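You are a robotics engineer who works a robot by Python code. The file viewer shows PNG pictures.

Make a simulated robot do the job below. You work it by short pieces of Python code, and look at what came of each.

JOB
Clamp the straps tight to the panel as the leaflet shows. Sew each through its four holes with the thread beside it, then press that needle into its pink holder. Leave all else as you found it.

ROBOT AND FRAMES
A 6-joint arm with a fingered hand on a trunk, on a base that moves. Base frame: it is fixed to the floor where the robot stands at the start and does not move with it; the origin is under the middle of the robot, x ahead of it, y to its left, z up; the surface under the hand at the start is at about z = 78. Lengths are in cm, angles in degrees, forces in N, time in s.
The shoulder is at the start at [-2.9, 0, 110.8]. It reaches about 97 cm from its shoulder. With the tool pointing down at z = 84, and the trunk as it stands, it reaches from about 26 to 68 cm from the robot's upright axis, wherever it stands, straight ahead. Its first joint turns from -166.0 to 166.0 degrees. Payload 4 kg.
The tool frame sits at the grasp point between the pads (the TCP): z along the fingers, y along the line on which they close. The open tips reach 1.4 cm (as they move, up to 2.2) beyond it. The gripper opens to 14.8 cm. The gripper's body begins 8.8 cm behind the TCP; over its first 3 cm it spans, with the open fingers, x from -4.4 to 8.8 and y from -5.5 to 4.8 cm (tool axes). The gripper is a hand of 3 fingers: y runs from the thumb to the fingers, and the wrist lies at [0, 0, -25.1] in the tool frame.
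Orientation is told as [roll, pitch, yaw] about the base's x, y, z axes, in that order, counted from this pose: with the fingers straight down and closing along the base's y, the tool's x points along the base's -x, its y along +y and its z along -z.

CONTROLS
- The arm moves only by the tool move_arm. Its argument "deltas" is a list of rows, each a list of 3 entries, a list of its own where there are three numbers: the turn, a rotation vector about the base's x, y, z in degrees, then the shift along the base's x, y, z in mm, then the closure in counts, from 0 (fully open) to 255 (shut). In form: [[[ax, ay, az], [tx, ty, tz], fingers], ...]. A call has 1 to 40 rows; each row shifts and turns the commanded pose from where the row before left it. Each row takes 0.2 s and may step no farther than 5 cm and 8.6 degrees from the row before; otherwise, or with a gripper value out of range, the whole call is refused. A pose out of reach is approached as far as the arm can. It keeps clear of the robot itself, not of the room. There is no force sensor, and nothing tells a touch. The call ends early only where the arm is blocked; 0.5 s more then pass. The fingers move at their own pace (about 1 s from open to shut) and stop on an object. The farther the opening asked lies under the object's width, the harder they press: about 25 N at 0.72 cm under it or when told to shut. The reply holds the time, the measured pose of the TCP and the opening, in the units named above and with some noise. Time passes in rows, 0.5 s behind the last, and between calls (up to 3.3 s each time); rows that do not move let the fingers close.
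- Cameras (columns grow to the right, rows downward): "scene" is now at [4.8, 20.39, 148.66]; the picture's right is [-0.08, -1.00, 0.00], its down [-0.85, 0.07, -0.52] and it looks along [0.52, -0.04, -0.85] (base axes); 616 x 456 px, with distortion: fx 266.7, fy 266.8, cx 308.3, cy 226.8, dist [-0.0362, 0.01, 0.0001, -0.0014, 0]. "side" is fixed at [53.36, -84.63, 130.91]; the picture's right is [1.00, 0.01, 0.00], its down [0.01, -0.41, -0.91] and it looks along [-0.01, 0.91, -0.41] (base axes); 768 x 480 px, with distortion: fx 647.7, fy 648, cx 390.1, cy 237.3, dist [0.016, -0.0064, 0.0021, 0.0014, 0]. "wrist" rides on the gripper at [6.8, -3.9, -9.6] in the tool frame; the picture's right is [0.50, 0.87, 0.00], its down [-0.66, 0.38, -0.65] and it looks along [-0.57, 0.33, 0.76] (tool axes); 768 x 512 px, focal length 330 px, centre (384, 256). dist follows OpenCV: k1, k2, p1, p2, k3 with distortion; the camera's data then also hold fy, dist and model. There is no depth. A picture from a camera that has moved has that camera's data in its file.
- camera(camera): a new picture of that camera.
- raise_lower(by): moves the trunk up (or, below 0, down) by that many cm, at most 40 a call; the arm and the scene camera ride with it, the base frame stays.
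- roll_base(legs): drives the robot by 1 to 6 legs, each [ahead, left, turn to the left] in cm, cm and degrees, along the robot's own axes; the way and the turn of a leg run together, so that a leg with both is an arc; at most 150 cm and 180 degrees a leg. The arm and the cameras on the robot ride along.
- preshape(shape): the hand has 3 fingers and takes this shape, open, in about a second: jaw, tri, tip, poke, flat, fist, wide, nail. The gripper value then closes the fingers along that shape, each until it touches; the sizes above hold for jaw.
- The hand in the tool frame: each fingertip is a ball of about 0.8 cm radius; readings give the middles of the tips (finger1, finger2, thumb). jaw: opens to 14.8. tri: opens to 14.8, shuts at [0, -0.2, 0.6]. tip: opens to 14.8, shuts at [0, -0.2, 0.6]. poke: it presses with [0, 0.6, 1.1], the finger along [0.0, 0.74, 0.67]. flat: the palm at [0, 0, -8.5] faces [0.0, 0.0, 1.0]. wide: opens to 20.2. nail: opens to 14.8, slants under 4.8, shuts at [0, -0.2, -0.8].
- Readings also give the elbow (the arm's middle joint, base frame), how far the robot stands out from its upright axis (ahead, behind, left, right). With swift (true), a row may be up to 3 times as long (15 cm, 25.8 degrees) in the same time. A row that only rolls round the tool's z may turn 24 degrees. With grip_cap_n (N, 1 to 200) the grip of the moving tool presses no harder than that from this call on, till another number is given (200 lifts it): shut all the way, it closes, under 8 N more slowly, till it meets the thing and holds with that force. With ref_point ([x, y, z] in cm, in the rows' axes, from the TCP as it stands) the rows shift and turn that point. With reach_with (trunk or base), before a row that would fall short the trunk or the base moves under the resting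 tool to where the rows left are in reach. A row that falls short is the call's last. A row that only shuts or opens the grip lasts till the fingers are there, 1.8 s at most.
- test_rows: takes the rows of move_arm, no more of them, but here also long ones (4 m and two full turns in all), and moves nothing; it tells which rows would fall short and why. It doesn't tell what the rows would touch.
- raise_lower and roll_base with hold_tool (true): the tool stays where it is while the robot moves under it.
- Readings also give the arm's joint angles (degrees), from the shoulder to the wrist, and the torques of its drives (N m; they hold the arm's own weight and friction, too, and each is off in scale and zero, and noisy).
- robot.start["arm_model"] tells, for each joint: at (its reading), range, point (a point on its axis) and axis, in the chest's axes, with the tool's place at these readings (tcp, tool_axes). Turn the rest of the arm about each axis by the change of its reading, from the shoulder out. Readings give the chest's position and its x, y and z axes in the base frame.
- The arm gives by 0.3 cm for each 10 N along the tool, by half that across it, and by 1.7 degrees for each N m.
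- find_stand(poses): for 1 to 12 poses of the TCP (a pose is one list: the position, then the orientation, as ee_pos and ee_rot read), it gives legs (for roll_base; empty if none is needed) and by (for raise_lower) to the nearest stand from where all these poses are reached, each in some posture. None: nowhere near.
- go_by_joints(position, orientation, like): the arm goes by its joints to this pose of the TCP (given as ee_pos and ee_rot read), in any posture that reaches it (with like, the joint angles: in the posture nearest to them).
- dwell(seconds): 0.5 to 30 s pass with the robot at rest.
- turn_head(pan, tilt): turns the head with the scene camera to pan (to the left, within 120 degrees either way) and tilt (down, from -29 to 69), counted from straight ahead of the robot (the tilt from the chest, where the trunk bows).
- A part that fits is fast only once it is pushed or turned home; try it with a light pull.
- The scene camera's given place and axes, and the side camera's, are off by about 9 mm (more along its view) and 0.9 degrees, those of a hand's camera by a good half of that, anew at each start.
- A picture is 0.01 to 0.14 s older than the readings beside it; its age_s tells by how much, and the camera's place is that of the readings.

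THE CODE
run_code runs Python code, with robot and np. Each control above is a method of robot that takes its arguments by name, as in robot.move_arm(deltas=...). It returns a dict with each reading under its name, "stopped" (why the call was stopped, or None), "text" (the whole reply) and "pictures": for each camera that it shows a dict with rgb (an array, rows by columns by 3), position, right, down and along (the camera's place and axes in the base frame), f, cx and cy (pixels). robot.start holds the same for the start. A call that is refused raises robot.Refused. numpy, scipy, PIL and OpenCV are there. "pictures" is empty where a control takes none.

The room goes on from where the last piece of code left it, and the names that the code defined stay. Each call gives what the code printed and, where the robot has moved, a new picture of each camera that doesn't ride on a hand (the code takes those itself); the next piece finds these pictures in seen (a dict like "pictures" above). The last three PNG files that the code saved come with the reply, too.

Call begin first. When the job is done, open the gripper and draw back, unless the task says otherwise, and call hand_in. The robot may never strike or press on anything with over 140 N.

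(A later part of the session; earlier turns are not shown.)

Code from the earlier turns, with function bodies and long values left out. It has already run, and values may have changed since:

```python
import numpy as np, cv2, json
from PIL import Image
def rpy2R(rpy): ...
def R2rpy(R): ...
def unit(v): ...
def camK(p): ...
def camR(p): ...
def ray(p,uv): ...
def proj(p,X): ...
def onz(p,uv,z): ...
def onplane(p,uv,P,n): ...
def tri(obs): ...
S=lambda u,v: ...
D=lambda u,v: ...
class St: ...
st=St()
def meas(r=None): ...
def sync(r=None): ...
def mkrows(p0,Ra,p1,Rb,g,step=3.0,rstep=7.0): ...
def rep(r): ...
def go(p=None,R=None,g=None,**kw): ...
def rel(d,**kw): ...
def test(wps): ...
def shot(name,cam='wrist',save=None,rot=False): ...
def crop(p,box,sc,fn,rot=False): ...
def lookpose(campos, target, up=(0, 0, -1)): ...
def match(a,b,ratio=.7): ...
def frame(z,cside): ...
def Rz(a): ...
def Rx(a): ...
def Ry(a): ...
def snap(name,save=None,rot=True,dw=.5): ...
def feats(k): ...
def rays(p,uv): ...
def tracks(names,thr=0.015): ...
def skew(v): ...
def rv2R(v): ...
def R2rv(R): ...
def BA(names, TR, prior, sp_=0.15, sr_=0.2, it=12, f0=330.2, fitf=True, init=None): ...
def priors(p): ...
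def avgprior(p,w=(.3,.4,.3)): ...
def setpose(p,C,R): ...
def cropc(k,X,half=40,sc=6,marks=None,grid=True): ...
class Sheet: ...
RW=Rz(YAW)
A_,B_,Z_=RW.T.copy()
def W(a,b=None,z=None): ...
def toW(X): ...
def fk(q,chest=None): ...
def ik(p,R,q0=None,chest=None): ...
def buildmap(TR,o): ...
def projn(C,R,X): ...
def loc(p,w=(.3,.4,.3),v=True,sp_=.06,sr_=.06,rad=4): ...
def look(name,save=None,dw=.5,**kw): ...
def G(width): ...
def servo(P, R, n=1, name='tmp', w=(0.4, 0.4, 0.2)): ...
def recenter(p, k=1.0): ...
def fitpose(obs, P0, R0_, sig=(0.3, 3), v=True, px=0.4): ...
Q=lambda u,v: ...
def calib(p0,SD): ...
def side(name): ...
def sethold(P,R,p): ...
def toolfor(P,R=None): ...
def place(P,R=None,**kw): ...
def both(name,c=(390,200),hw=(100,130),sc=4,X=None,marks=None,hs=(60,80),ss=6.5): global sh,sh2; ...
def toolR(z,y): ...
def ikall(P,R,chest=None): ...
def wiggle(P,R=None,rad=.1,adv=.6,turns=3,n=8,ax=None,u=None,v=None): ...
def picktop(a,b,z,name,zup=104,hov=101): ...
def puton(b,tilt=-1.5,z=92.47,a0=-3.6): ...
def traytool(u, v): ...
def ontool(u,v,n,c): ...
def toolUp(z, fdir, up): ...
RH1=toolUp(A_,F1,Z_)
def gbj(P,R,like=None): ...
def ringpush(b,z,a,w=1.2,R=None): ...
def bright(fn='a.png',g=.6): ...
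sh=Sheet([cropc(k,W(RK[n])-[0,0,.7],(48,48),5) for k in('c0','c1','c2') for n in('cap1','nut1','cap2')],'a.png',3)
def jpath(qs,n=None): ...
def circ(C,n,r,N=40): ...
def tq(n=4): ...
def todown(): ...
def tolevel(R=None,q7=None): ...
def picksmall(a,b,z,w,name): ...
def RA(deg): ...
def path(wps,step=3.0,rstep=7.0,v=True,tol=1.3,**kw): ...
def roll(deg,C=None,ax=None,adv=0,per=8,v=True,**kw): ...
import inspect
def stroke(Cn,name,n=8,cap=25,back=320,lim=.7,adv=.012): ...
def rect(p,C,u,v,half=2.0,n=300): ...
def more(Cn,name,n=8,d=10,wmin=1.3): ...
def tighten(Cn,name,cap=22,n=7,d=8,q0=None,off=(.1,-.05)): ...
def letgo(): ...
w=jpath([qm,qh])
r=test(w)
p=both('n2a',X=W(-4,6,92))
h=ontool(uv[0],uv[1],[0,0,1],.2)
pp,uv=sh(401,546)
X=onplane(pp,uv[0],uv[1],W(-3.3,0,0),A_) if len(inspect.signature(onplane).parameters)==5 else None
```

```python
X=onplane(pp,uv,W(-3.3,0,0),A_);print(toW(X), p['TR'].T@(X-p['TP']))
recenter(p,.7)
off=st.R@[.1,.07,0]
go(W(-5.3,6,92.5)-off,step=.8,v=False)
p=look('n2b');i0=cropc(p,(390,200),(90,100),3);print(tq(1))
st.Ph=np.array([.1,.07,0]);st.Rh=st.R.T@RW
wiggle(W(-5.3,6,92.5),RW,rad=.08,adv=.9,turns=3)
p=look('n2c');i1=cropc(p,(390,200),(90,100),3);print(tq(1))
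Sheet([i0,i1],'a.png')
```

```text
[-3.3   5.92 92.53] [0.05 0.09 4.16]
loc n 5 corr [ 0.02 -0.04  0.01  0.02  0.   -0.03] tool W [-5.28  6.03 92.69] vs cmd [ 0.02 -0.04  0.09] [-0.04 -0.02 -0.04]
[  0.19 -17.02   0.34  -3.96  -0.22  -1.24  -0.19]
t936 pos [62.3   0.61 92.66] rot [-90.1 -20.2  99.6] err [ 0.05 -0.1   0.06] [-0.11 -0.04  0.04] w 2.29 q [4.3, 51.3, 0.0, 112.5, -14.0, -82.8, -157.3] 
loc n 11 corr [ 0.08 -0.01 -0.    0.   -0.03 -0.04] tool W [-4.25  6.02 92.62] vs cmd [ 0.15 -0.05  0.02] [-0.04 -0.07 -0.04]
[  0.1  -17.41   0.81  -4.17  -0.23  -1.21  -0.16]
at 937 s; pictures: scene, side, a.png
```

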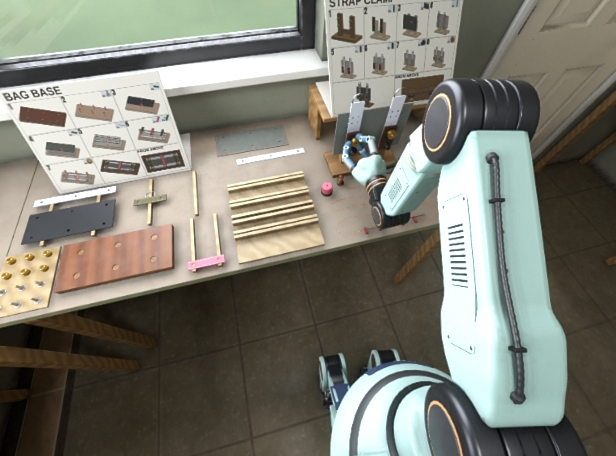

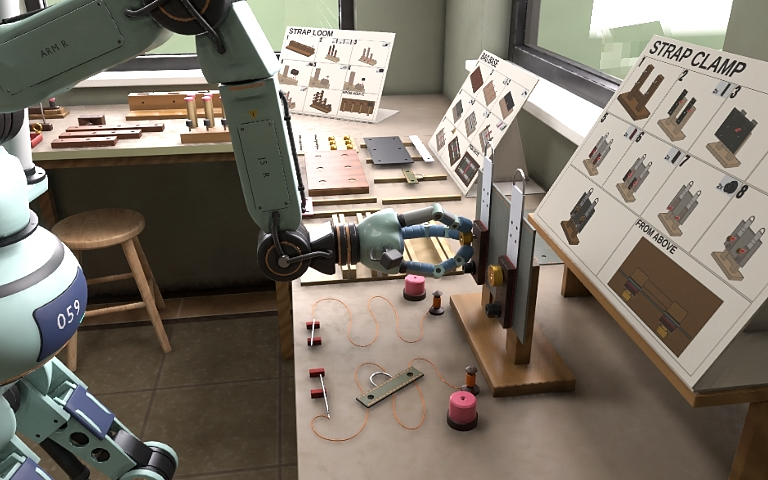

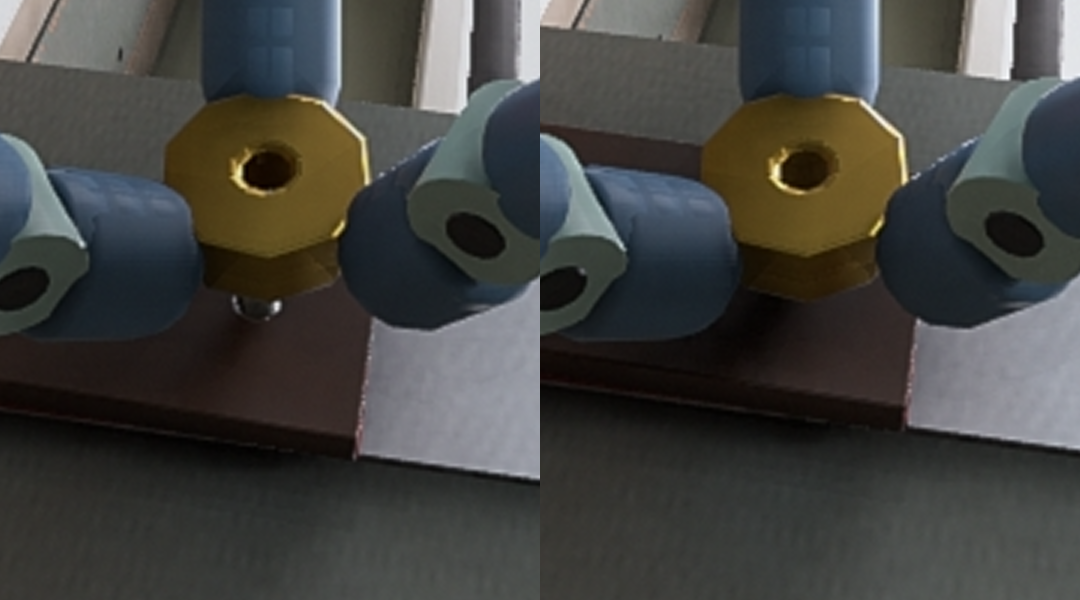

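```python
go(g=255,grip_cap_n=20,v=False)
for i in range(9):
    rel(A_*.12,v=False);t=tq(1);print(np.round(toW(st.p),2),np.round(toW(np.array(st.last['ee_pos'])),2),np.round(t,2))
    if t[3]<-6.2: break
Cn2=st.p+st.R@[.1,.07,0];print(toW(Cn2))
ims=[]
for i in range(8):
    r=roll(39.5,C=Cn2,adv=.01,v=False);t=tq(1)
    print(i,np.round(toW(np.array(st.last['ee_pos'])),2),st.last['joint angles'][6],r['joint torques'][6],np.round(t,2),st.last['grip_width'])
    ims.append(cropc(snap('n2t%d'%(i+1)),(388,190),(70,70),2.5))
    if t[6]>.15: break
Sheet(ims,'a.png',cols=4)
```

```text
[-4.28  6.07 92.6 ] [-4.2   6.04 92.57] [ -0.42 -17.32   0.45  -4.17  -0.3   -1.27  -0.16]
[-4.16  6.07 92.6 ] [-4.02  5.99 92.56] [  0.47 -17.27   0.43  -4.07  -0.22  -1.19  -0.19]
[-4.04  6.07 92.6 ] [-3.99  5.98 92.57] [  0.07 -17.08   0.41  -4.6   -0.22  -1.2   -0.18]
[-3.92  6.07 92.6 ] [-3.81  6.03 92.69] [ -1.22 -17.06   0.31  -3.53  -0.65  -1.08  -0.12]
[-3.8   6.07 92.6 ] [-3.78  6.03 92.7 ] [ -1.78 -17.64   0.47  -4.64  -0.74  -1.31  -0.15]
[-3.68  6.07 92.6 ] [-3.76  6.03 92.7 ] [ -2.07 -17.96   0.55  -5.54  -0.7   -1.21  -0.19]
[-3.56  6.07 92.6 ] [-3.71  6.01 92.59] [ -1.69 -17.87   0.27  -6.42  -0.61  -1.18  -0.17]
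[-3.56  6.   92.5 ]
0 [-3.76  5.94 92.52] -117.5 -0.11 [ -2.61 -16.99   0.37  -5.21  -0.72  -0.76  -0.11] 2.28
1 [-3.68  5.83 92.58] -78.1 -0.2 [ -2.61 -17.64   0.5   -6.06  -0.66  -1.07  -0.1 ] 2.28
2 [-3.76  5.73 92.46] -38.7 -0.1 [ -2.51 -18.07   0.49  -6.24  -0.69  -1.16  -0.15] 2.26
3 [-3.6   5.83 92.47] 0.9 -0.02 [ -2.16 -18.82   0.53  -7.04  -0.69  -1.71  -0.06] 2.31
4 [-3.62  6.05 92.36] 40.1 -0.09 [ -2.06 -17.42   0.55  -5.    -0.63  -1.12  -0.05] 2.35
5 [-3.67  5.92 92.41] 79.9 -0.09 [ -1.18 -19.02   0.42  -7.29  -0.47  -1.64  -0.06] 2.34
6 [-3.65  6.16 92.44] 119.1 -0.09 [ -0.01 -17.86   0.77  -6.28  -0.12  -1.08  -0.08] 2.34
7 [-3.67  6.12 92.68] 159.1 -0.04 [ -1.82 -18.12   0.44  -6.72  -0.58  -1.32  -0.12] 2.36
at 967 s; pictures: scene, side, a.png
```

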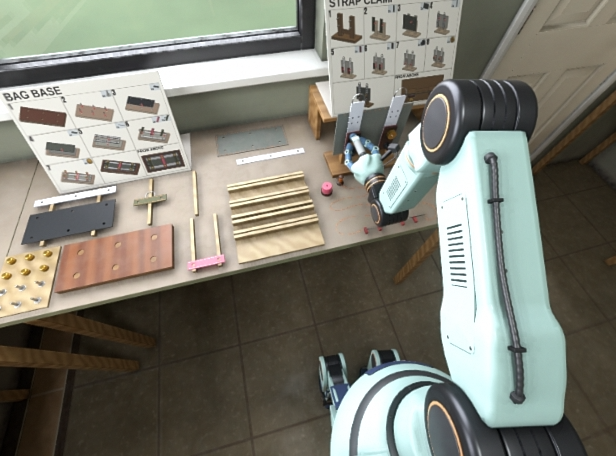

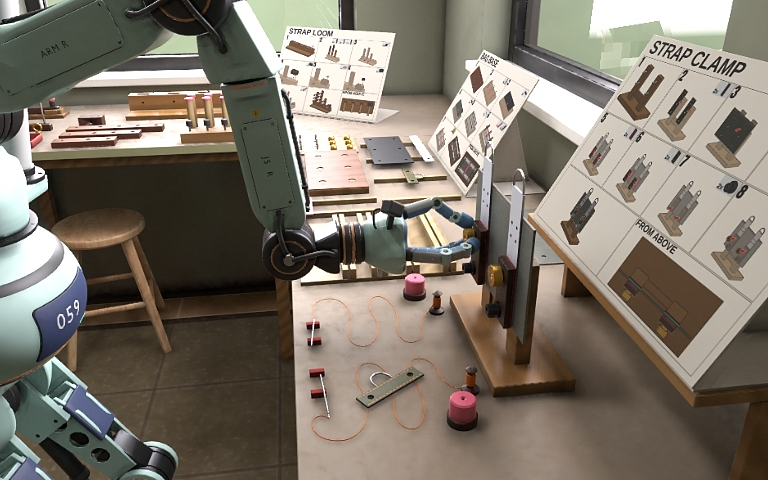

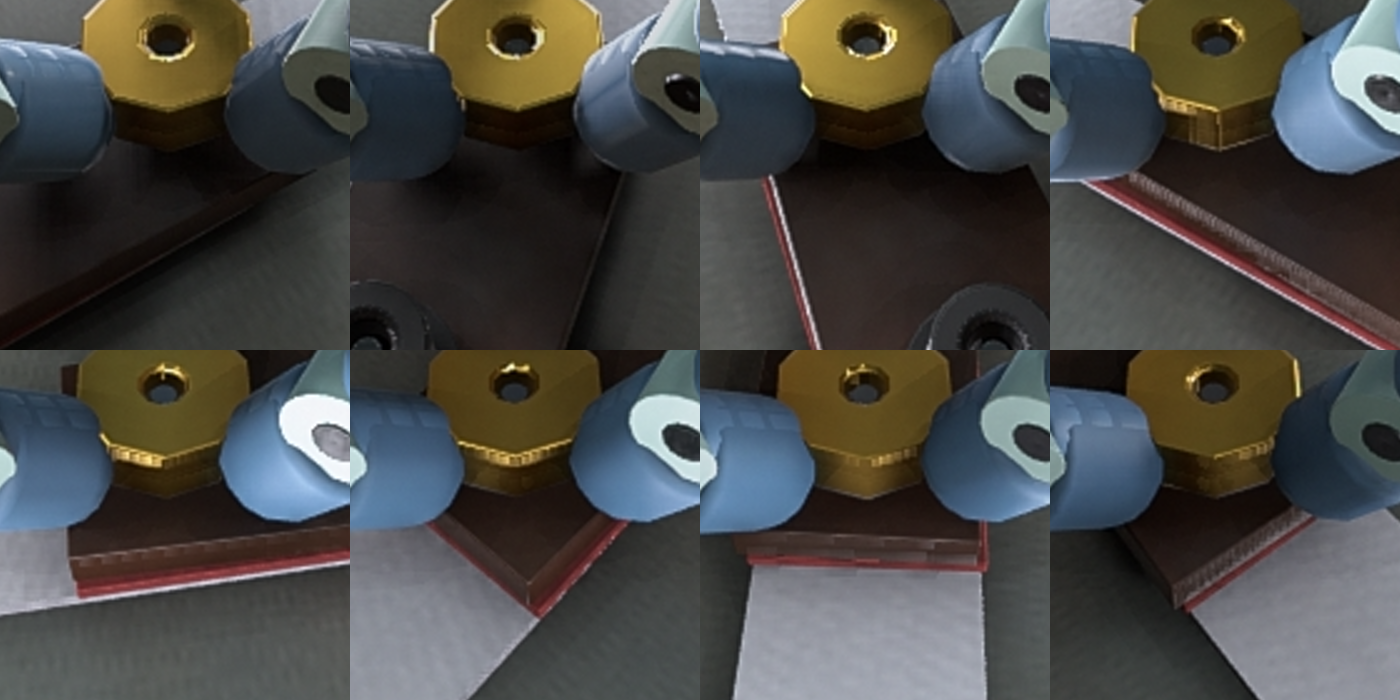

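```python
for d in [-.15,-.15,-.15]:
    rel(A_*d,v=False); t=tq(1); print(np.round(toW(st.p),2), np.round(toW(np.array(st.last['ee_pos'])),2), np.round(t,2), st.last['grip_width'])
rel(A_*.3,v=False)
```

```text
[-3.63  6.12 92.52] [-3.71  6.11 92.67] [ -0.54 -17.49   0.63  -4.58  -0.37  -1.28  -0.15] 2.36
[-3.78  6.12 92.52] [-3.69  6.12 92.63] [ -0.34 -16.83   0.63  -3.36  -0.39  -1.11  -0.15] 2.36
[-3.93  6.12 92.52] [-3.71  6.11 92.62] [ -0.47 -16.77   0.32  -1.77  -0.57  -1.09  -0.13] 2.31
at 971 s; pictures: scene, side
```

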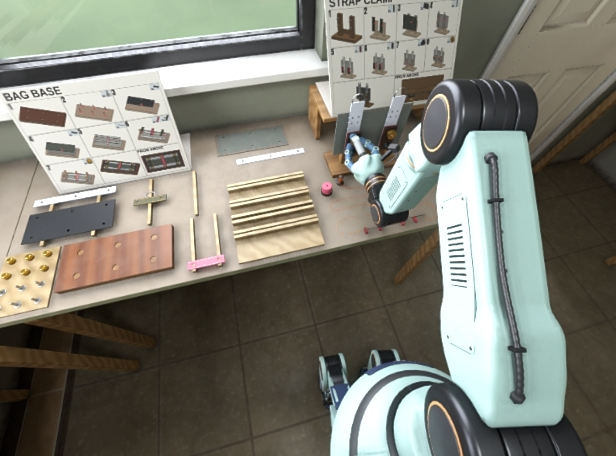

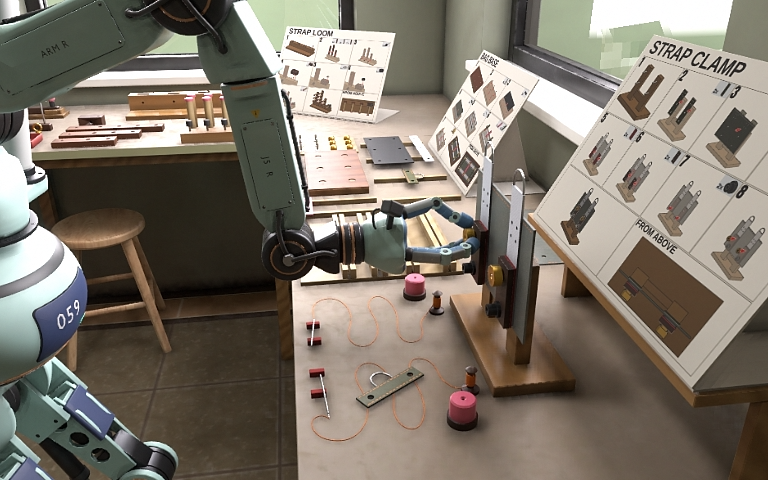

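```python
def stroke(Cn,name,n=16,d=19.8,cap=21,lim=.22,adv=.006):
    go(g=G(3.3),v=False)
    q7=st.last['joint angles'][6]
    go(Cn-st.R@[.12,0,0],v=False)
    roll(-(q7+159),C=Cn,v=False)
    go(g=255,grip_cap_n=cap,v=False);print(st.last['fingertips'],st.last['grip_width'])
    Cf=W(-3.4,np.sign(toW(Cn)[1])*6,92.5)
    ims=[];done=False
    for i in range(n):
        r=roll(d,C=Cn,adv=adv,v=False);t=np.array(r['joint torques']);ft=np.array(st.last['fingertips'])
        print(i,np.round(toW(np.array(st.last['ee_pos'])),2),st.last['joint angles'][6],np.round(t,2),st.last['grip_width'])
        ims.append(rect(snap(name+'%d'%(i+1),dw=0) if False else shot(name+'%d'%(i+1),'wrist'),Cf,-B_,Z_,n=200))
        if t[6]>lim or abs(t[0])>6 or st.last['grip_width']<1.95 or min(ft[0,1],ft[1,1])<.3: done=True;break
    while len(ims)%8: ims.append(ims[0]*0)
    Image.fromarray(np.vstack([np.hstack(ims[i:i+8]) for i in range(0,len(ims),8)])).save('a.png')
    return done
done=stroke(W(-3.6,6.04,92.5),'n2u')
if not done: done=stroke(W(-3.52,6.04,92.5),'n2v')
print(done)
```

```text
[[1.69, 1.11, 0.6], [-1.43, 0.69, 0.5], [-0.04, -1.7, 0.58]] 2.01
0 [-3.54  6.09 92.84] -139.7 [ -0.76 -15.29   0.45  -1.08  -0.42  -0.16  -0.13] 2.01
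1 [-3.48  5.96 92.76] -119.8 [ -0.94 -15.38   0.5   -1.38  -0.48  -0.32  -0.11] 2.01
2 [-3.59  5.94 92.75] -100.0 [ -1.87 -15.03   0.47   0.12  -0.92  -0.51  -0.1 ] 2.01
3 [-3.46  5.9  92.8 ] -80.0 [ -2.62 -15.11   0.75  -0.93  -1.05  -0.56  -0.08] 2.01
4 [-3.51  5.74 92.79] -60.1 [ -4.18 -17.     0.49  -3.3   -1.26  -1.16  -0.13] 2.0
5 [-3.55  5.73 92.7 ] -40.3 [ -3.97 -16.68   0.66  -3.06  -1.34  -1.25  -0.1 ] 2.03
6 [-3.47  5.67 92.49] -20.5 [ -3.75 -17.63   0.5   -3.58  -1.29  -1.69  -0.05] 2.0
7 [-3.47  5.69 92.45] -0.6 [ -3.66 -19.     0.39  -4.55  -1.24  -2.06  -0.03] 2.0
8 [-3.51  5.74 92.48] 19.0 [ -3.21 -19.26   0.55  -4.87  -1.12  -2.21  -0.05] 1.97
9 [-3.59  5.85 92.28] 38.8 [ -2.02 -19.03   0.59  -4.51  -0.74  -2.01  -0.13] 1.97
10 [-3.46  5.86 92.33] 58.6 [ -0.3  -19.61   0.11  -5.22  -0.37  -2.52  -0.06] 1.96
11 [-3.56  6.05 92.31] 78.2 [  0.05 -18.87   0.61  -5.15  -0.21  -2.02  -0.07] 1.97
12 [-3.37  6.09 92.37] 98.1 [  0.27 -19.75   0.33  -5.41  -0.28  -2.41  -0.14] 1.96
13 [-3.37  6.14 92.42] 118.0 [  1.57 -18.73   0.5   -4.79   0.21  -1.86  -0.07] 1.93
True
at 998 s; pictures: scene, side, a.png
```

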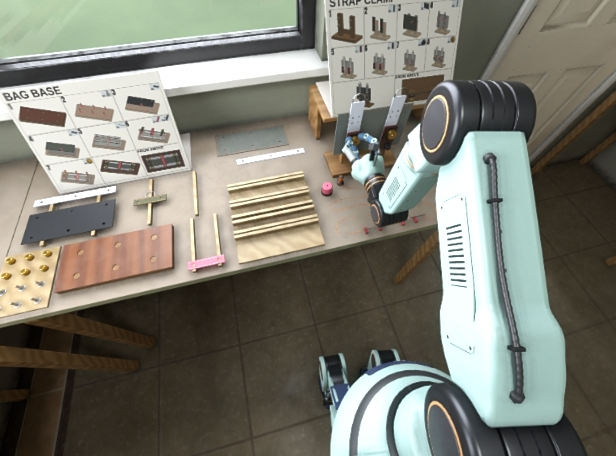

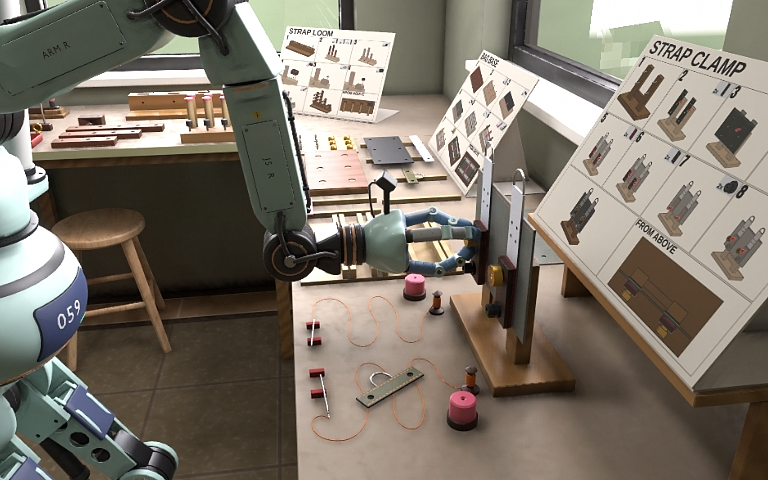

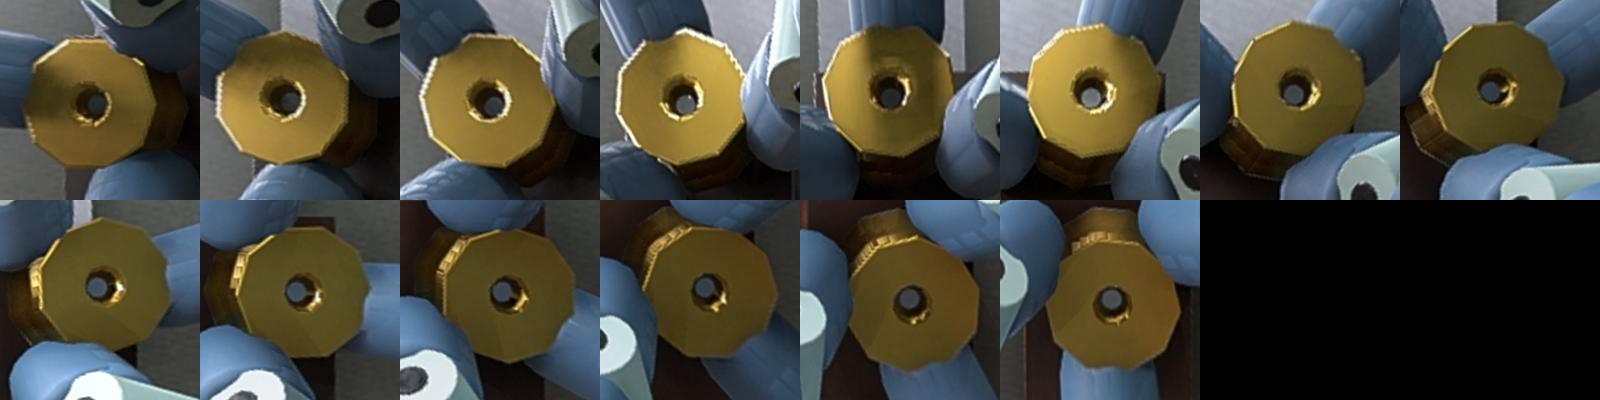

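```python
def stroke(Cn,name,n=16,d=19.8,cap=17,lim=.2,adv=.006):
    go(g=G(3.3),v=False)
    q7=st.last['joint angles'][6]
    go(Cn-st.R@[.12,0,0],v=False)
    roll(-(q7+159),C=Cn,v=False)
    go(g=255,grip_cap_n=cap,v=False);print(st.last['fingertips'],st.last['grip_width']);w0=st.last['grip_width']
    Cf=W(-3.4,np.sign(toW(Cn)[1])*6,92.5)
    ims=[];done=False
    for i in range(n):
        r=roll(d,C=Cn,adv=adv,v=False);t=np.array(r['joint torques']);ft=np.array(st.last['fingertips'])
        print(i,np.round(toW(np.array(st.last['ee_pos'])),2),st.last['joint angles'][6],np.round(t,2),st.last['grip_width'])
        ims.append(rect(shot(name+'%d'%(i+1),'wrist'),Cf,-B_,Z_,n=200))
        if t[6]>lim or abs(t[0])>6.5 or st.last['grip_width']<w0-.3 or min(ft[0,1],ft[1,1])<.3: done=True;break
    while len(ims)%8: ims.append(ims[0]*0)
    Image.fromarray(np.vstack([np.hstack(ims[i:i+8]) for i in range(0,len(ims),8)])).save('a.png')
    return done
done=stroke(W(-3.58,6.0,92.48),'n2v')
if not done: done=stroke(W(-3.52,6.0,92.48),'n2w')
print(done)
```

```text
[[1.78, 0.99, 0.49], [-1.53, 0.66, 0.52], [-0.03, -1.71, 0.64]] 2.16
0 [-3.57  6.08 92.78] -138.8 [ -0.6  -15.24   0.86  -1.09  -0.43  -0.2   -0.14] 2.22
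1 [-3.65  6.05 92.86] -119.4 [ -0.37 -15.76   0.36  -1.98  -0.43  -0.84  -0.14] 2.22
2 [-3.51  5.97 92.79] -99.7 [ -1.78 -16.07   0.62  -2.33  -0.69  -1.    -0.15] 2.2
3 [-3.59  5.88 92.63] -79.5 [ -2.22 -14.82   0.41  -0.99  -0.89  -0.19  -0.15] 2.2
4 [-3.59  5.68 92.68] -59.7 [ -3.42 -16.33   0.56  -2.69  -1.15  -1.01  -0.07] 2.22
5 [-3.6   5.69 92.53] -40.1 [ -3.98 -15.84   0.51  -1.66  -1.29  -1.09  -0.05] 2.22
6 [-3.52  5.74 92.48] -20.3 [ -3.37 -17.23   0.4   -2.67  -1.35  -1.66  -0.11] 2.17
7 [-3.58  5.66 92.46] -0.6 [ -3.1  -17.74   0.92  -2.39  -1.25  -1.53  -0.05] 2.16
8 [-3.66  5.74 92.36] 19.6 [ -2.28 -18.09   0.57  -3.92  -0.92  -2.19  -0.1 ] 2.19
9 [-3.67  5.79 92.28] 39.4 [ -1.63 -18.24   0.53  -3.85  -0.93  -2.04  -0.01] 2.11
10 [-3.54  5.8  92.17] 59.1 [ -1.51 -20.03   0.5   -5.11  -0.5   -2.41  -0.06] 2.11
11 [-3.59  5.94 92.1 ] 79.0 [ -0.16 -18.89   0.47  -3.97  -0.2   -1.93  -0.08] 2.1
12 [-3.69  6.08 92.21] 98.6 [  0.43 -18.52   0.36  -4.24  -0.08  -1.8   -0.05] 2.11
13 [-3.59  6.22 92.3 ] 118.3 [  2.38 -18.52   0.58  -4.26   0.17  -1.85  -0.04] 2.11
14 [-3.58  6.27 92.35] 138.5 [  2.06 -17.08   0.56  -3.45   0.1   -1.15  -0.05] 2.11
15 [-3.58  6.12 92.48] 158.1 [  1.8  -16.66   0.46  -3.16   0.06  -1.29  -0.08] 2.11
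[[1.85, 1.08, 0.6], [-1.51, 0.77, 0.52], [0.02, -1.72, 0.53]] 2.17
0 [-3.67  6.03 92.64] -139.2 [ -0.28 -16.31   0.28  -2.61  -0.4   -0.82  -0.09] 2.13
1 [-3.67  6.01 92.77] -119.6 [ -0.37 -15.66   0.48  -1.28  -0.42  -0.38  -0.07] 2.12
2 [-3.64  5.91 92.85] -99.5 [ -2.04 -16.24   0.45  -2.77  -0.78  -0.81  -0.09] 2.15
3 [-3.71  5.79 92.81] -80.0 [ -2.55 -15.97   0.5   -2.62  -0.92  -1.05  -0.02] 2.16
4 [-3.67  5.87 92.74] -59.8 [ -3.86 -17.33   0.58  -3.61  -1.41  -1.64   0.01] 2.17
5 [-3.64  5.72 92.59] -40.4 [ -3.99 -17.7    0.68  -2.56  -1.31  -1.7    0.  ] 2.13
6 [-3.68  5.6  92.54] -20.4 [ -3.89 -17.04   0.64  -2.17  -1.41  -1.62   0.06] 2.13
7 [-3.65  5.7  92.47] -0.7 [ -3.57 -18.3    0.55  -4.63  -1.18  -2.     0.07] 2.1
8 [-3.6   5.76 92.39] 18.9 [ -2.88 -18.57   0.57  -4.62  -0.89  -2.17   0.13] 2.15
9 [-3.61  5.81 92.35] 38.8 [ -1.42 -19.85   0.4   -5.65  -0.52  -2.68   0.16] 2.15
10 [-3.54  5.93 92.24] 58.6 [ -1.14 -19.59   0.41  -5.71  -0.56  -2.67   0.24] 2.17
True
at 1046 s; pictures: scene, side, a.png
```

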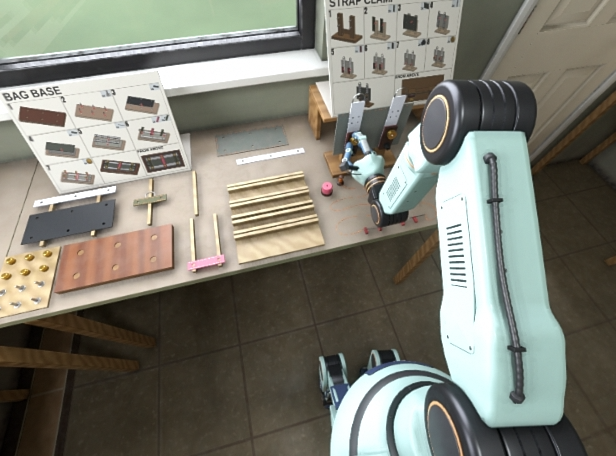

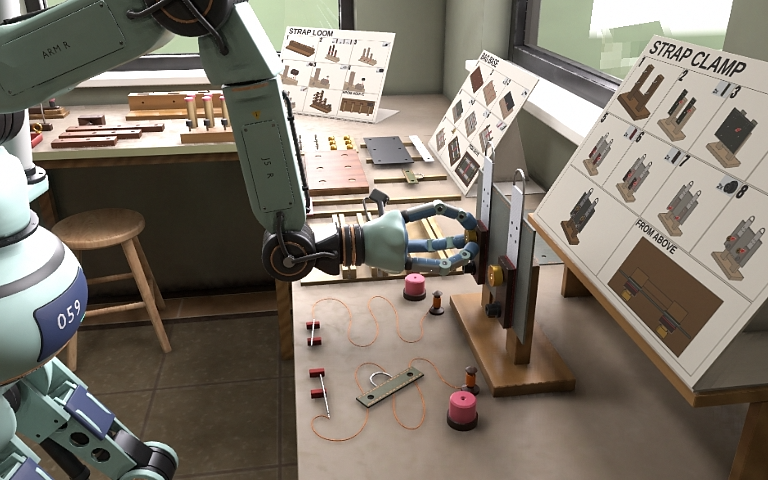

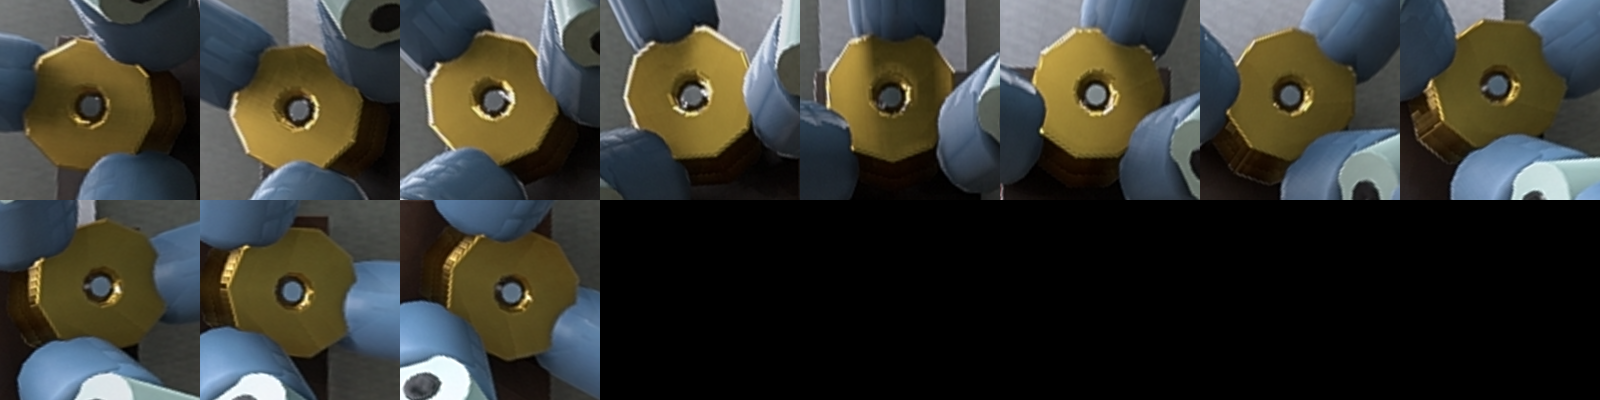

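```python
def more(Cn,name,n=8,d=8):
    Cf=W(-3.35,np.sign(toW(Cn)[1])*6,92.5);w0=st.last['grip_width']
    ims=[rect(snap(name+'0'),Cf,-B_,Z_)]
    for i in range(n):
        r=roll(d,C=Cn,v=False);t=np.array(r['joint torques']);ft=np.array(st.last['fingertips'])
        print(i,np.round(toW(np.array(st.last['ee_pos'])),2),st.last['joint angles'][6],np.round(t,2),st.last['grip_width'],st.last['fingertips'])
        ims.append(rect(shot(name+'%d'%(i+1),'wrist'),Cf,-B_,Z_))
        if abs(t[6])>.8 or abs(t[0])>6.5 or st.last['grip_width']<w0-.3 or min(ft[0,1],ft[1,1])<.3 or ft[1,0]>-.9: break
    while len(ims)%4: ims.append(ims[0]*0)
    Image.fromarray(np.vstack([np.hstack(ims[i:i+4]) for i in range(0,len(ims),4)])).save('a.png')
more(W(-3.5,6.0,92.48),'n2x',n=11)
```

```text
0 [-3.54  5.97 92.24] 66.3 [  0.38 -19.6    0.49  -5.55  -0.09  -2.61   0.19] 2.15 [[1.83, 1.01, 0.61], [-1.38, 0.86, 0.52], [0.06, -1.76, 0.52]]
1 [-3.62  6.07 92.28] 74.4 [ -0.46 -19.82   0.45  -4.91  -0.18  -2.49   0.15] 2.11 [[1.83, 1.01, 0.61], [-1.46, 0.83, 0.46], [0.06, -1.76, 0.52]]
2 [-3.63  6.11 92.28] 82.2 [  0.33 -19.65   0.51  -5.28  -0.18  -2.59   0.21] 2.12 [[1.83, 1.01, 0.61], [-1.5, 0.9, 0.51], [0.06, -1.76, 0.52]]
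3 [-3.58  6.15 92.27] 90.3 [  0.49 -19.52   0.75  -5.27  -0.06  -2.52   0.23] 2.11 [[1.83, 1.01, 0.61], [-1.5, 0.9, 0.51], [0.06, -1.76, 0.52]]
4 [-3.58  6.19 92.3 ] 98.1 [  0.42 -20.01   0.43  -5.58  -0.07  -2.56   0.24] 2.12 [[1.83, 1.01, 0.61], [-1.5, 0.9, 0.51], [0.03, -1.54, 0.53]]
5 [-3.72  6.26 92.3 ] 106.4 [  1.82 -18.43   0.46  -4.35   0.14  -1.83   0.29] 2.11 [[1.83, 1.01, 0.61], [-1.5, 0.9, 0.51], [0.03, -1.54, 0.53]]
6 [-3.71  6.29 92.35] 114.5 [  1.82 -18.36   0.38  -4.41   0.18  -2.04   0.33] 2.08 [[1.83, 1.01, 0.61], [-1.5, 0.9, 0.51], [0.03, -1.54, 0.53]]
7 [-3.66  6.16 92.48] 122.5 [  1.86 -18.54   0.43  -5.48   0.31  -2.01   0.38] 2.07 [[1.83, 1.01, 0.61], [-1.5, 0.9, 0.51], [0.03, -1.54, 0.53]]
8 [-3.66  6.18 92.53] 130.4 [  1.96 -19.03   0.41  -5.53   0.33  -2.13   0.36] 2.07 [[1.83, 1.01, 0.61], [-1.5, 0.9, 0.51], [0.03, -1.54, 0.53]]
9 [-3.73  6.34 92.57] 138.1 [  2.12 -18.86   0.57  -5.01   0.23  -1.94   0.34] 2.07 [[1.83, 1.01, 0.61], [-1.41, 1.03, 0.65], [0.03, -1.54, 0.53]]
10 [-3.76  6.15 92.76] 146.4 [ -0.18 -17.11   0.51  -3.15  -0.38  -0.99   0.13] 2.08 [[1.65, 0.89, 0.57], [-1.52, 1.12, 0.57], [0.03, -1.54, 0.53]]
at 1054 s; pictures: scene, side, a.png
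```

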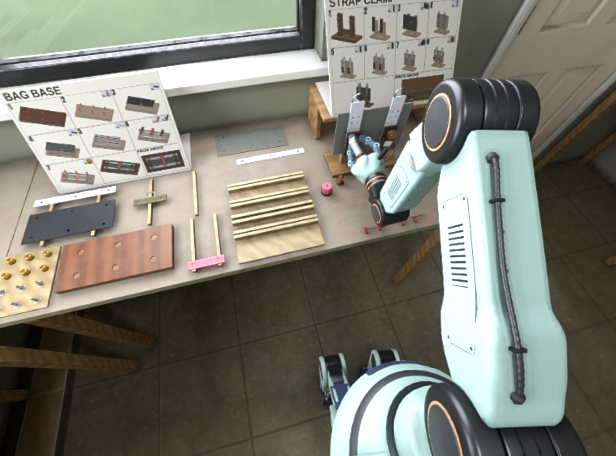

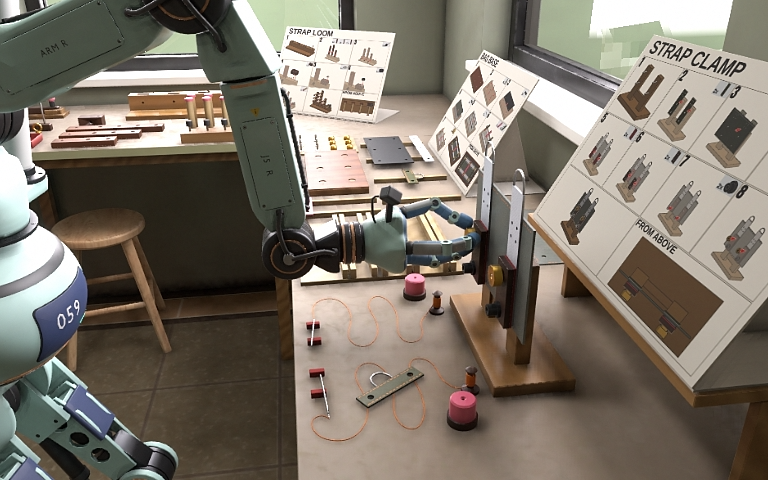

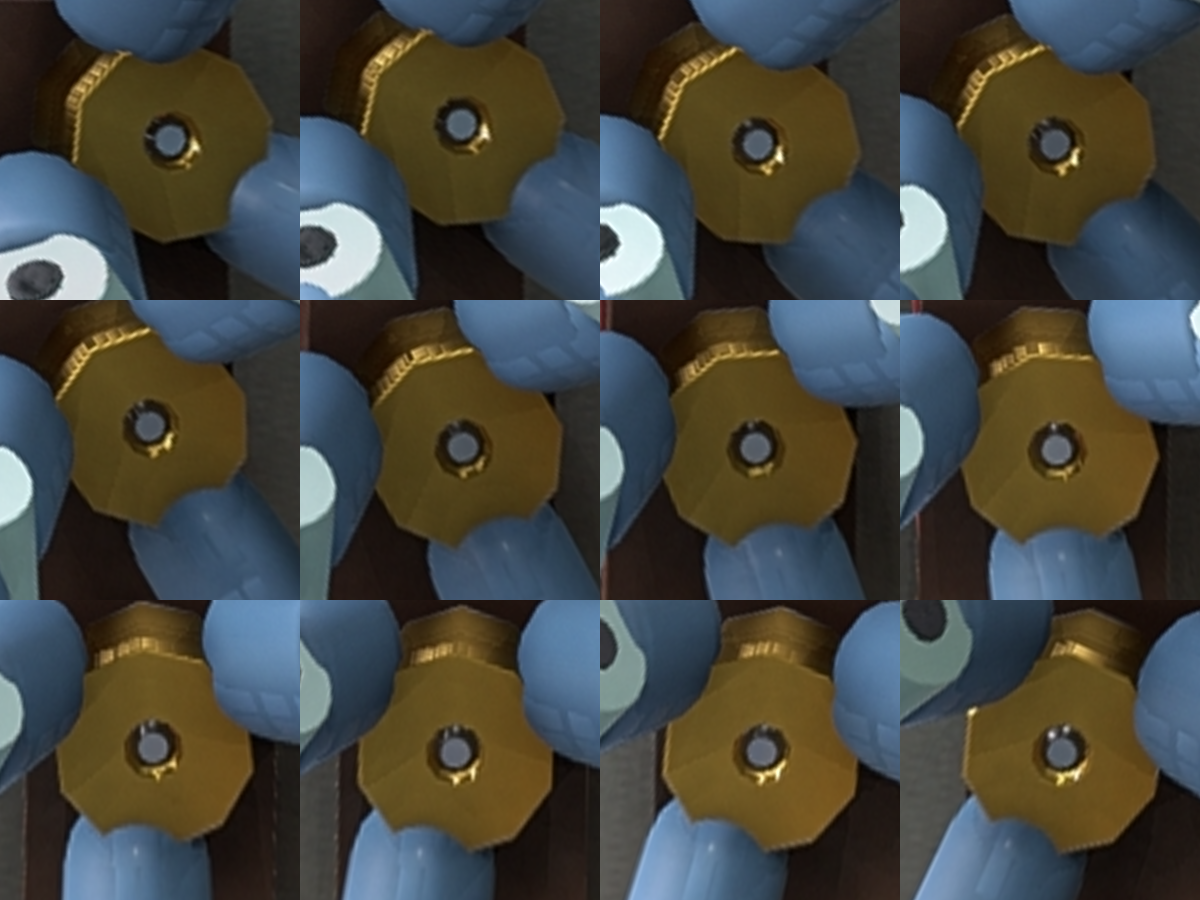

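```python
def tighten(Cn,name,cap=22,n=7,d=8,q0=None,off=(.15,0)):
    go(g=G(3.3),v=False)
    go(Cn-st.R@[off[0],off[1],0],v=False)
    if q0 is not None: roll(q0-st.last['joint angles'][6],C=Cn,v=False)
    t0=tq(2)
    go(g=255,grip_cap_n=cap,v=False);print(st.last['fingertips'],st.last['grip_width'],t0)
    more(Cn,name,n=n,d=d)
tighten(W(-3.5,6.0,92.48),'n2y',cap=23,n=11,d=6,q0=60)
```

```text
[[1.53, 0.88, 0.54], [-1.63, 0.98, 0.64], [0.03, -1.79, 0.47]] 2.23 [  0.22 -17.     0.4   -4.31  -0.22  -1.12  -0.07]
0 [-3.75  5.9  92.45] 65.9 [ -1.31 -16.47   0.61  -3.61  -0.47  -1.29  -0.01] 2.25 [[1.62, 0.9, 0.54], [-1.41, 0.99, 0.46], [0.03, -1.79, 0.47]]
1 [-3.74  5.88 92.4 ] 71.6 [ -1.77 -16.79   0.68  -2.54  -0.77  -1.16   0.1 ] 2.26 [[1.73, 0.77, 0.56], [-1.19, 1.14, 0.51], [0.03, -1.79, 0.47]]
2 [-3.74  5.89 92.4 ] 77.9 [ -1.99 -16.67   0.59  -3.57  -0.66  -1.34   0.28] 2.26 [[1.74, 0.7, 0.54], [-1.19, 1.14, 0.51], [0.03, -1.79, 0.47]]
3 [-3.74  5.85 92.51] 83.5 [ -1.54 -16.29   0.33  -3.16  -0.65  -1.18   0.45] 2.26 [[1.74, 0.7, 0.54], [-1.25, 1.3, 0.43], [0.03, -1.79, 0.47]]
4 [-3.66  5.94 92.65] 89.4 [ -1.66 -14.92   0.7   -1.18  -0.69  -0.21   0.44] 2.21 [[1.5, 0.73, 0.55], [-1.19, 1.44, 0.42], [-0.01, -1.92, 0.63]]
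5 [-3.66  5.89 92.95] 95.6 [ -4.66 -12.49   0.87   0.86  -1.48   0.81   0.38] 2.21 [[1.17, 0.66, 0.41], [-1.4, 1.36, 0.54], [0.0, -1.89, 0.5]]
6 [-3.65  5.89 92.94] 101.5 [ -5.04 -11.59   0.55   1.01  -1.53   1.04   0.49] 2.22 [[1.33, 0.57, 0.39], [-1.2, 1.49, 0.43], [0.0, -1.82, 0.47]]
7 [-3.63  5.93 93.  ] 107.4 [ -4.44 -12.49   0.46   0.58  -1.45   0.64   0.56] 2.19 [[1.33, 0.57, 0.39], [-1.04, 1.74, 0.54], [0.0, -1.82, 0.47]]
8 [-3.71  5.89 92.95] 113.3 [ -3.67 -10.88   0.49   1.81  -1.32   1.13   0.6 ] 2.2 [[1.33, 0.57, 0.39], [-0.87, 1.81, 0.47], [0.06, -1.67, 0.46]]
at 1067 s; pictures: scene, side, a.png
```

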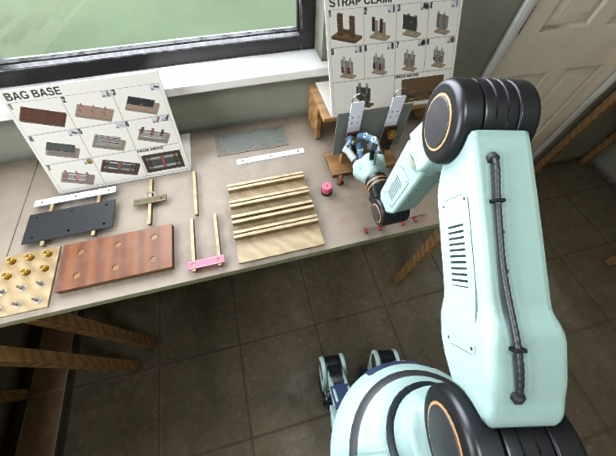

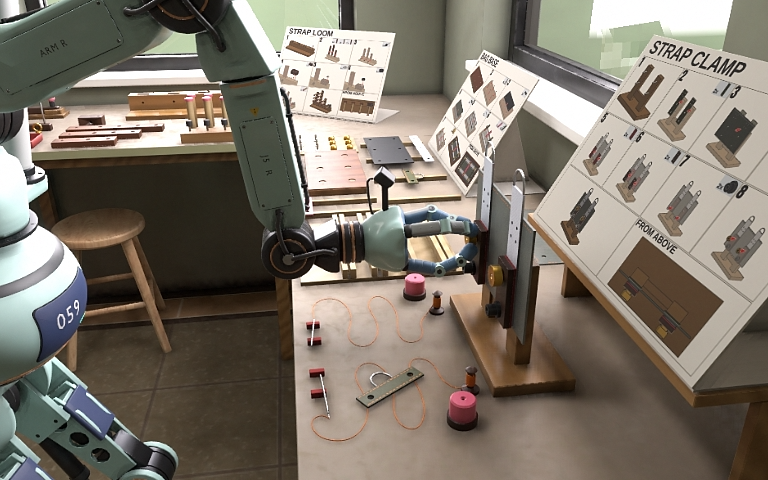

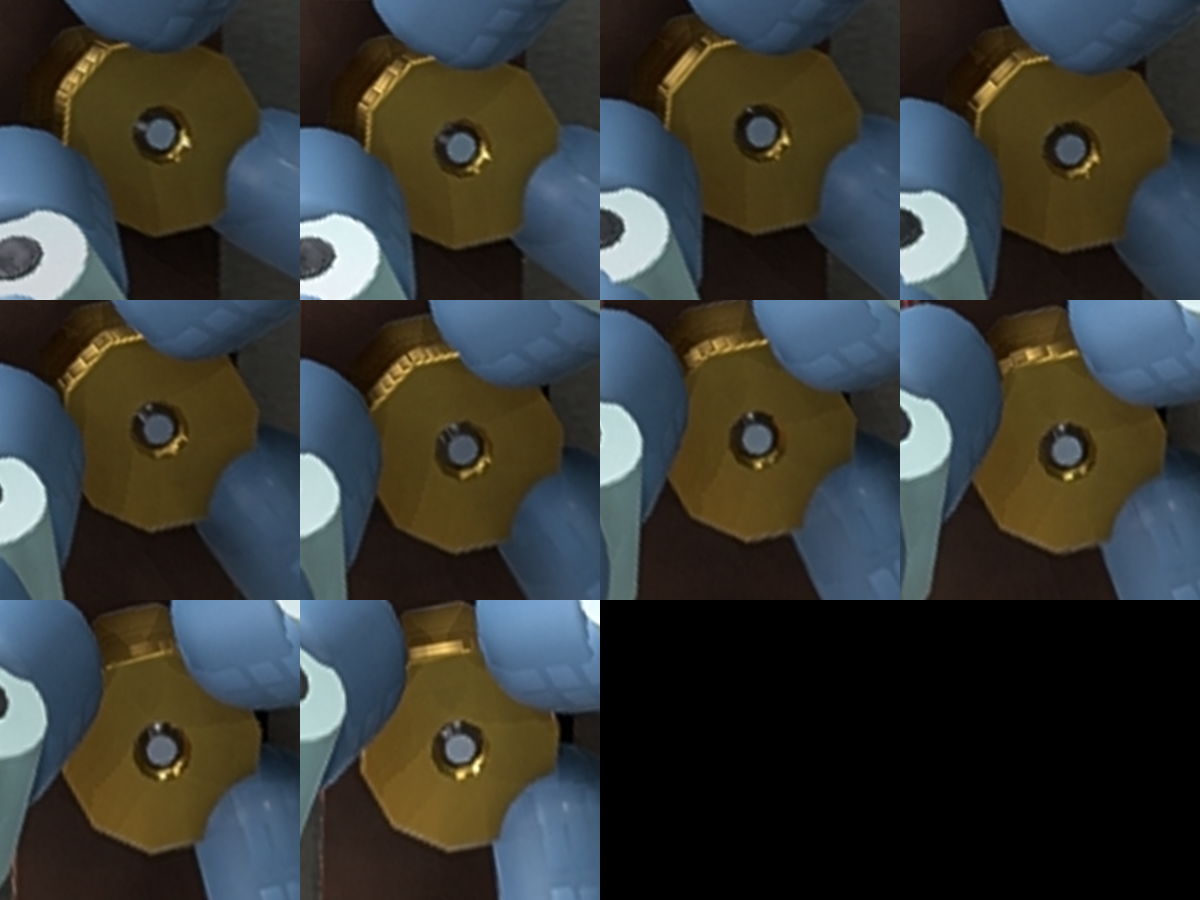

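```python
letgo()
go(W(-7.2,-5.96,92.48),v=False);roll(60-st.last['joint angles'][6],v=False)
p=look('n1d');recenter(p,.6)
go(W(-3.55,-6,92.48)-st.R@[.15,0,0],step=.7)
tighten(W(-3.55,-6.0,92.48),'n1e',cap=20,n=11,d=6)
```

```text
[[1.64, 0.66, 0.52], [-1.28, 2.09, 0.53], [0.03, -1.88, 0.44]] 2.53 [ -0.87 -17.12   0.5   -4.23  -0.44  -1.15  -0.06]
[[1.95, 1.13, 0.64], [-2.0, 1.34, 0.62], [0.0, -2.44, 0.59]] 3.2 [  0.24 -16.6    0.66  -4.    -0.23  -1.09  -0.13]
[[2.14, 1.2, 0.59], [-2.08, 1.25, 0.64], [0.0, -2.44, 0.59]] 3.32 [  0.15 -16.     0.29  -3.92  -0.22  -1.08  -0.08]
loc n 7 corr [-0.03  0.03  0.07 -0.02 -0.05  0.01] tool W [-7.39 -5.82 92.67] vs cmd [-0.19  0.14  0.19] [ 0.06 -0.15 -0.23]
t1077 pos [ 64.96 -11.07  92.5 ] rot [ 90.2  52.7 -80.6] err [-0.14  0.07  0.14] [ 0.17 -0.05 -0.23] w 3.33 q [17.6, 54.3, 0.0, 102.6, -27.5, -77.9, 61.8] 
[[1.6, 1.02, 0.48], [-1.62, 1.02, 0.48], [0.03, -1.79, 0.5]] 2.29 [  1.   -17.84   0.51  -5.33  -0.11  -1.1   -0.1 ]
0 [-3.58 -6.06 92.42] 67.8 [  0.77 -17.02   0.66  -4.15  -0.47  -1.15   0.03] 2.27 [[1.74, 0.9, 0.55], [-1.42, 1.08, 0.5], [0.03, -1.79, 0.5]]
1 [-3.59 -6.02 92.38] 73.6 [  0.34 -17.75   0.57  -3.79  -0.3   -1.36   0.16] 2.27 [[1.82, 0.79, 0.45], [-1.42, 1.08, 0.5], [0.03, -1.79, 0.5]]
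2 [-3.66 -5.96 92.28] 79.4 [  0.69 -18.12   0.51  -5.59  -0.09  -1.57   0.19] 2.35 [[1.88, 0.8, 0.51], [-1.6, 0.45, 0.41], [-0.02, -1.66, 0.43]]
3 [-3.68 -5.91 92.25] 85.2 [  1.91 -19.79   0.61  -5.99   0.27  -1.96   0.35] 2.34 [[1.96, 0.67, 0.44], [-1.5, 0.71, 0.4], [-0.02, -1.66, 0.43]]
4 [-3.69 -5.87 92.3 ] 91.1 [  4.73 -19.89   0.68  -8.2    0.75  -1.96   0.27] 2.35 [[1.96, 0.67, 0.44], [-1.54, 0.98, 0.51], [-0.02, -1.66, 0.43]]
5 [-3.61 -5.91 92.46] 97.6 [  4.65 -17.89   0.53  -5.29   0.8   -0.68   0.2 ] 2.28 [[1.73, 0.59, 0.5], [-1.67, 1.03, 0.5], [-0.02, -1.66, 0.43]]
6 [-3.63 -5.75 92.66] 103.4 [  3.27 -17.14   0.3   -4.49   0.36  -0.51   0.32] 2.31 [[1.58, 0.73, 0.51], [-1.62, 1.11, 0.45], [-0.02, -1.66, 0.43]]
7 [-3.64 -5.77 92.71] 109.1 [  2.7  -15.81   0.55  -4.04   0.4   -0.21   0.43] 2.32 [[1.59, 0.55, 0.4], [-1.55, 1.17, 0.58], [-0.02, -1.66, 0.43]]
8 [-3.68 -5.74 92.64] 115.0 [  1.54 -16.18   0.48  -3.96   0.05  -0.21   0.56] 2.3 [[1.71, 0.51, 0.41], [-1.6, 1.33, 0.56], [-0.02, -1.66, 0.43]]
9 [-3.72 -5.94 92.67] 120.8 [  0.69 -15.21   0.31  -3.31  -0.2   -0.28   0.69] 2.34 [[1.71, 0.51, 0.41], [-1.48, 1.33, 0.49], [-0.08, -1.71, 0.49]]
10 [-3.76 -5.46 92.39] 127.7 [  8.9  -19.68   0.37  -8.85   2.22  -0.99   0.01] 0.83 [[-0.56, 0.35, -0.55], [-0.89, -0.93, -0.14], [0.01, -1.23, 0.47]]
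at 1087 s; pictures: scene, side, a.png
```

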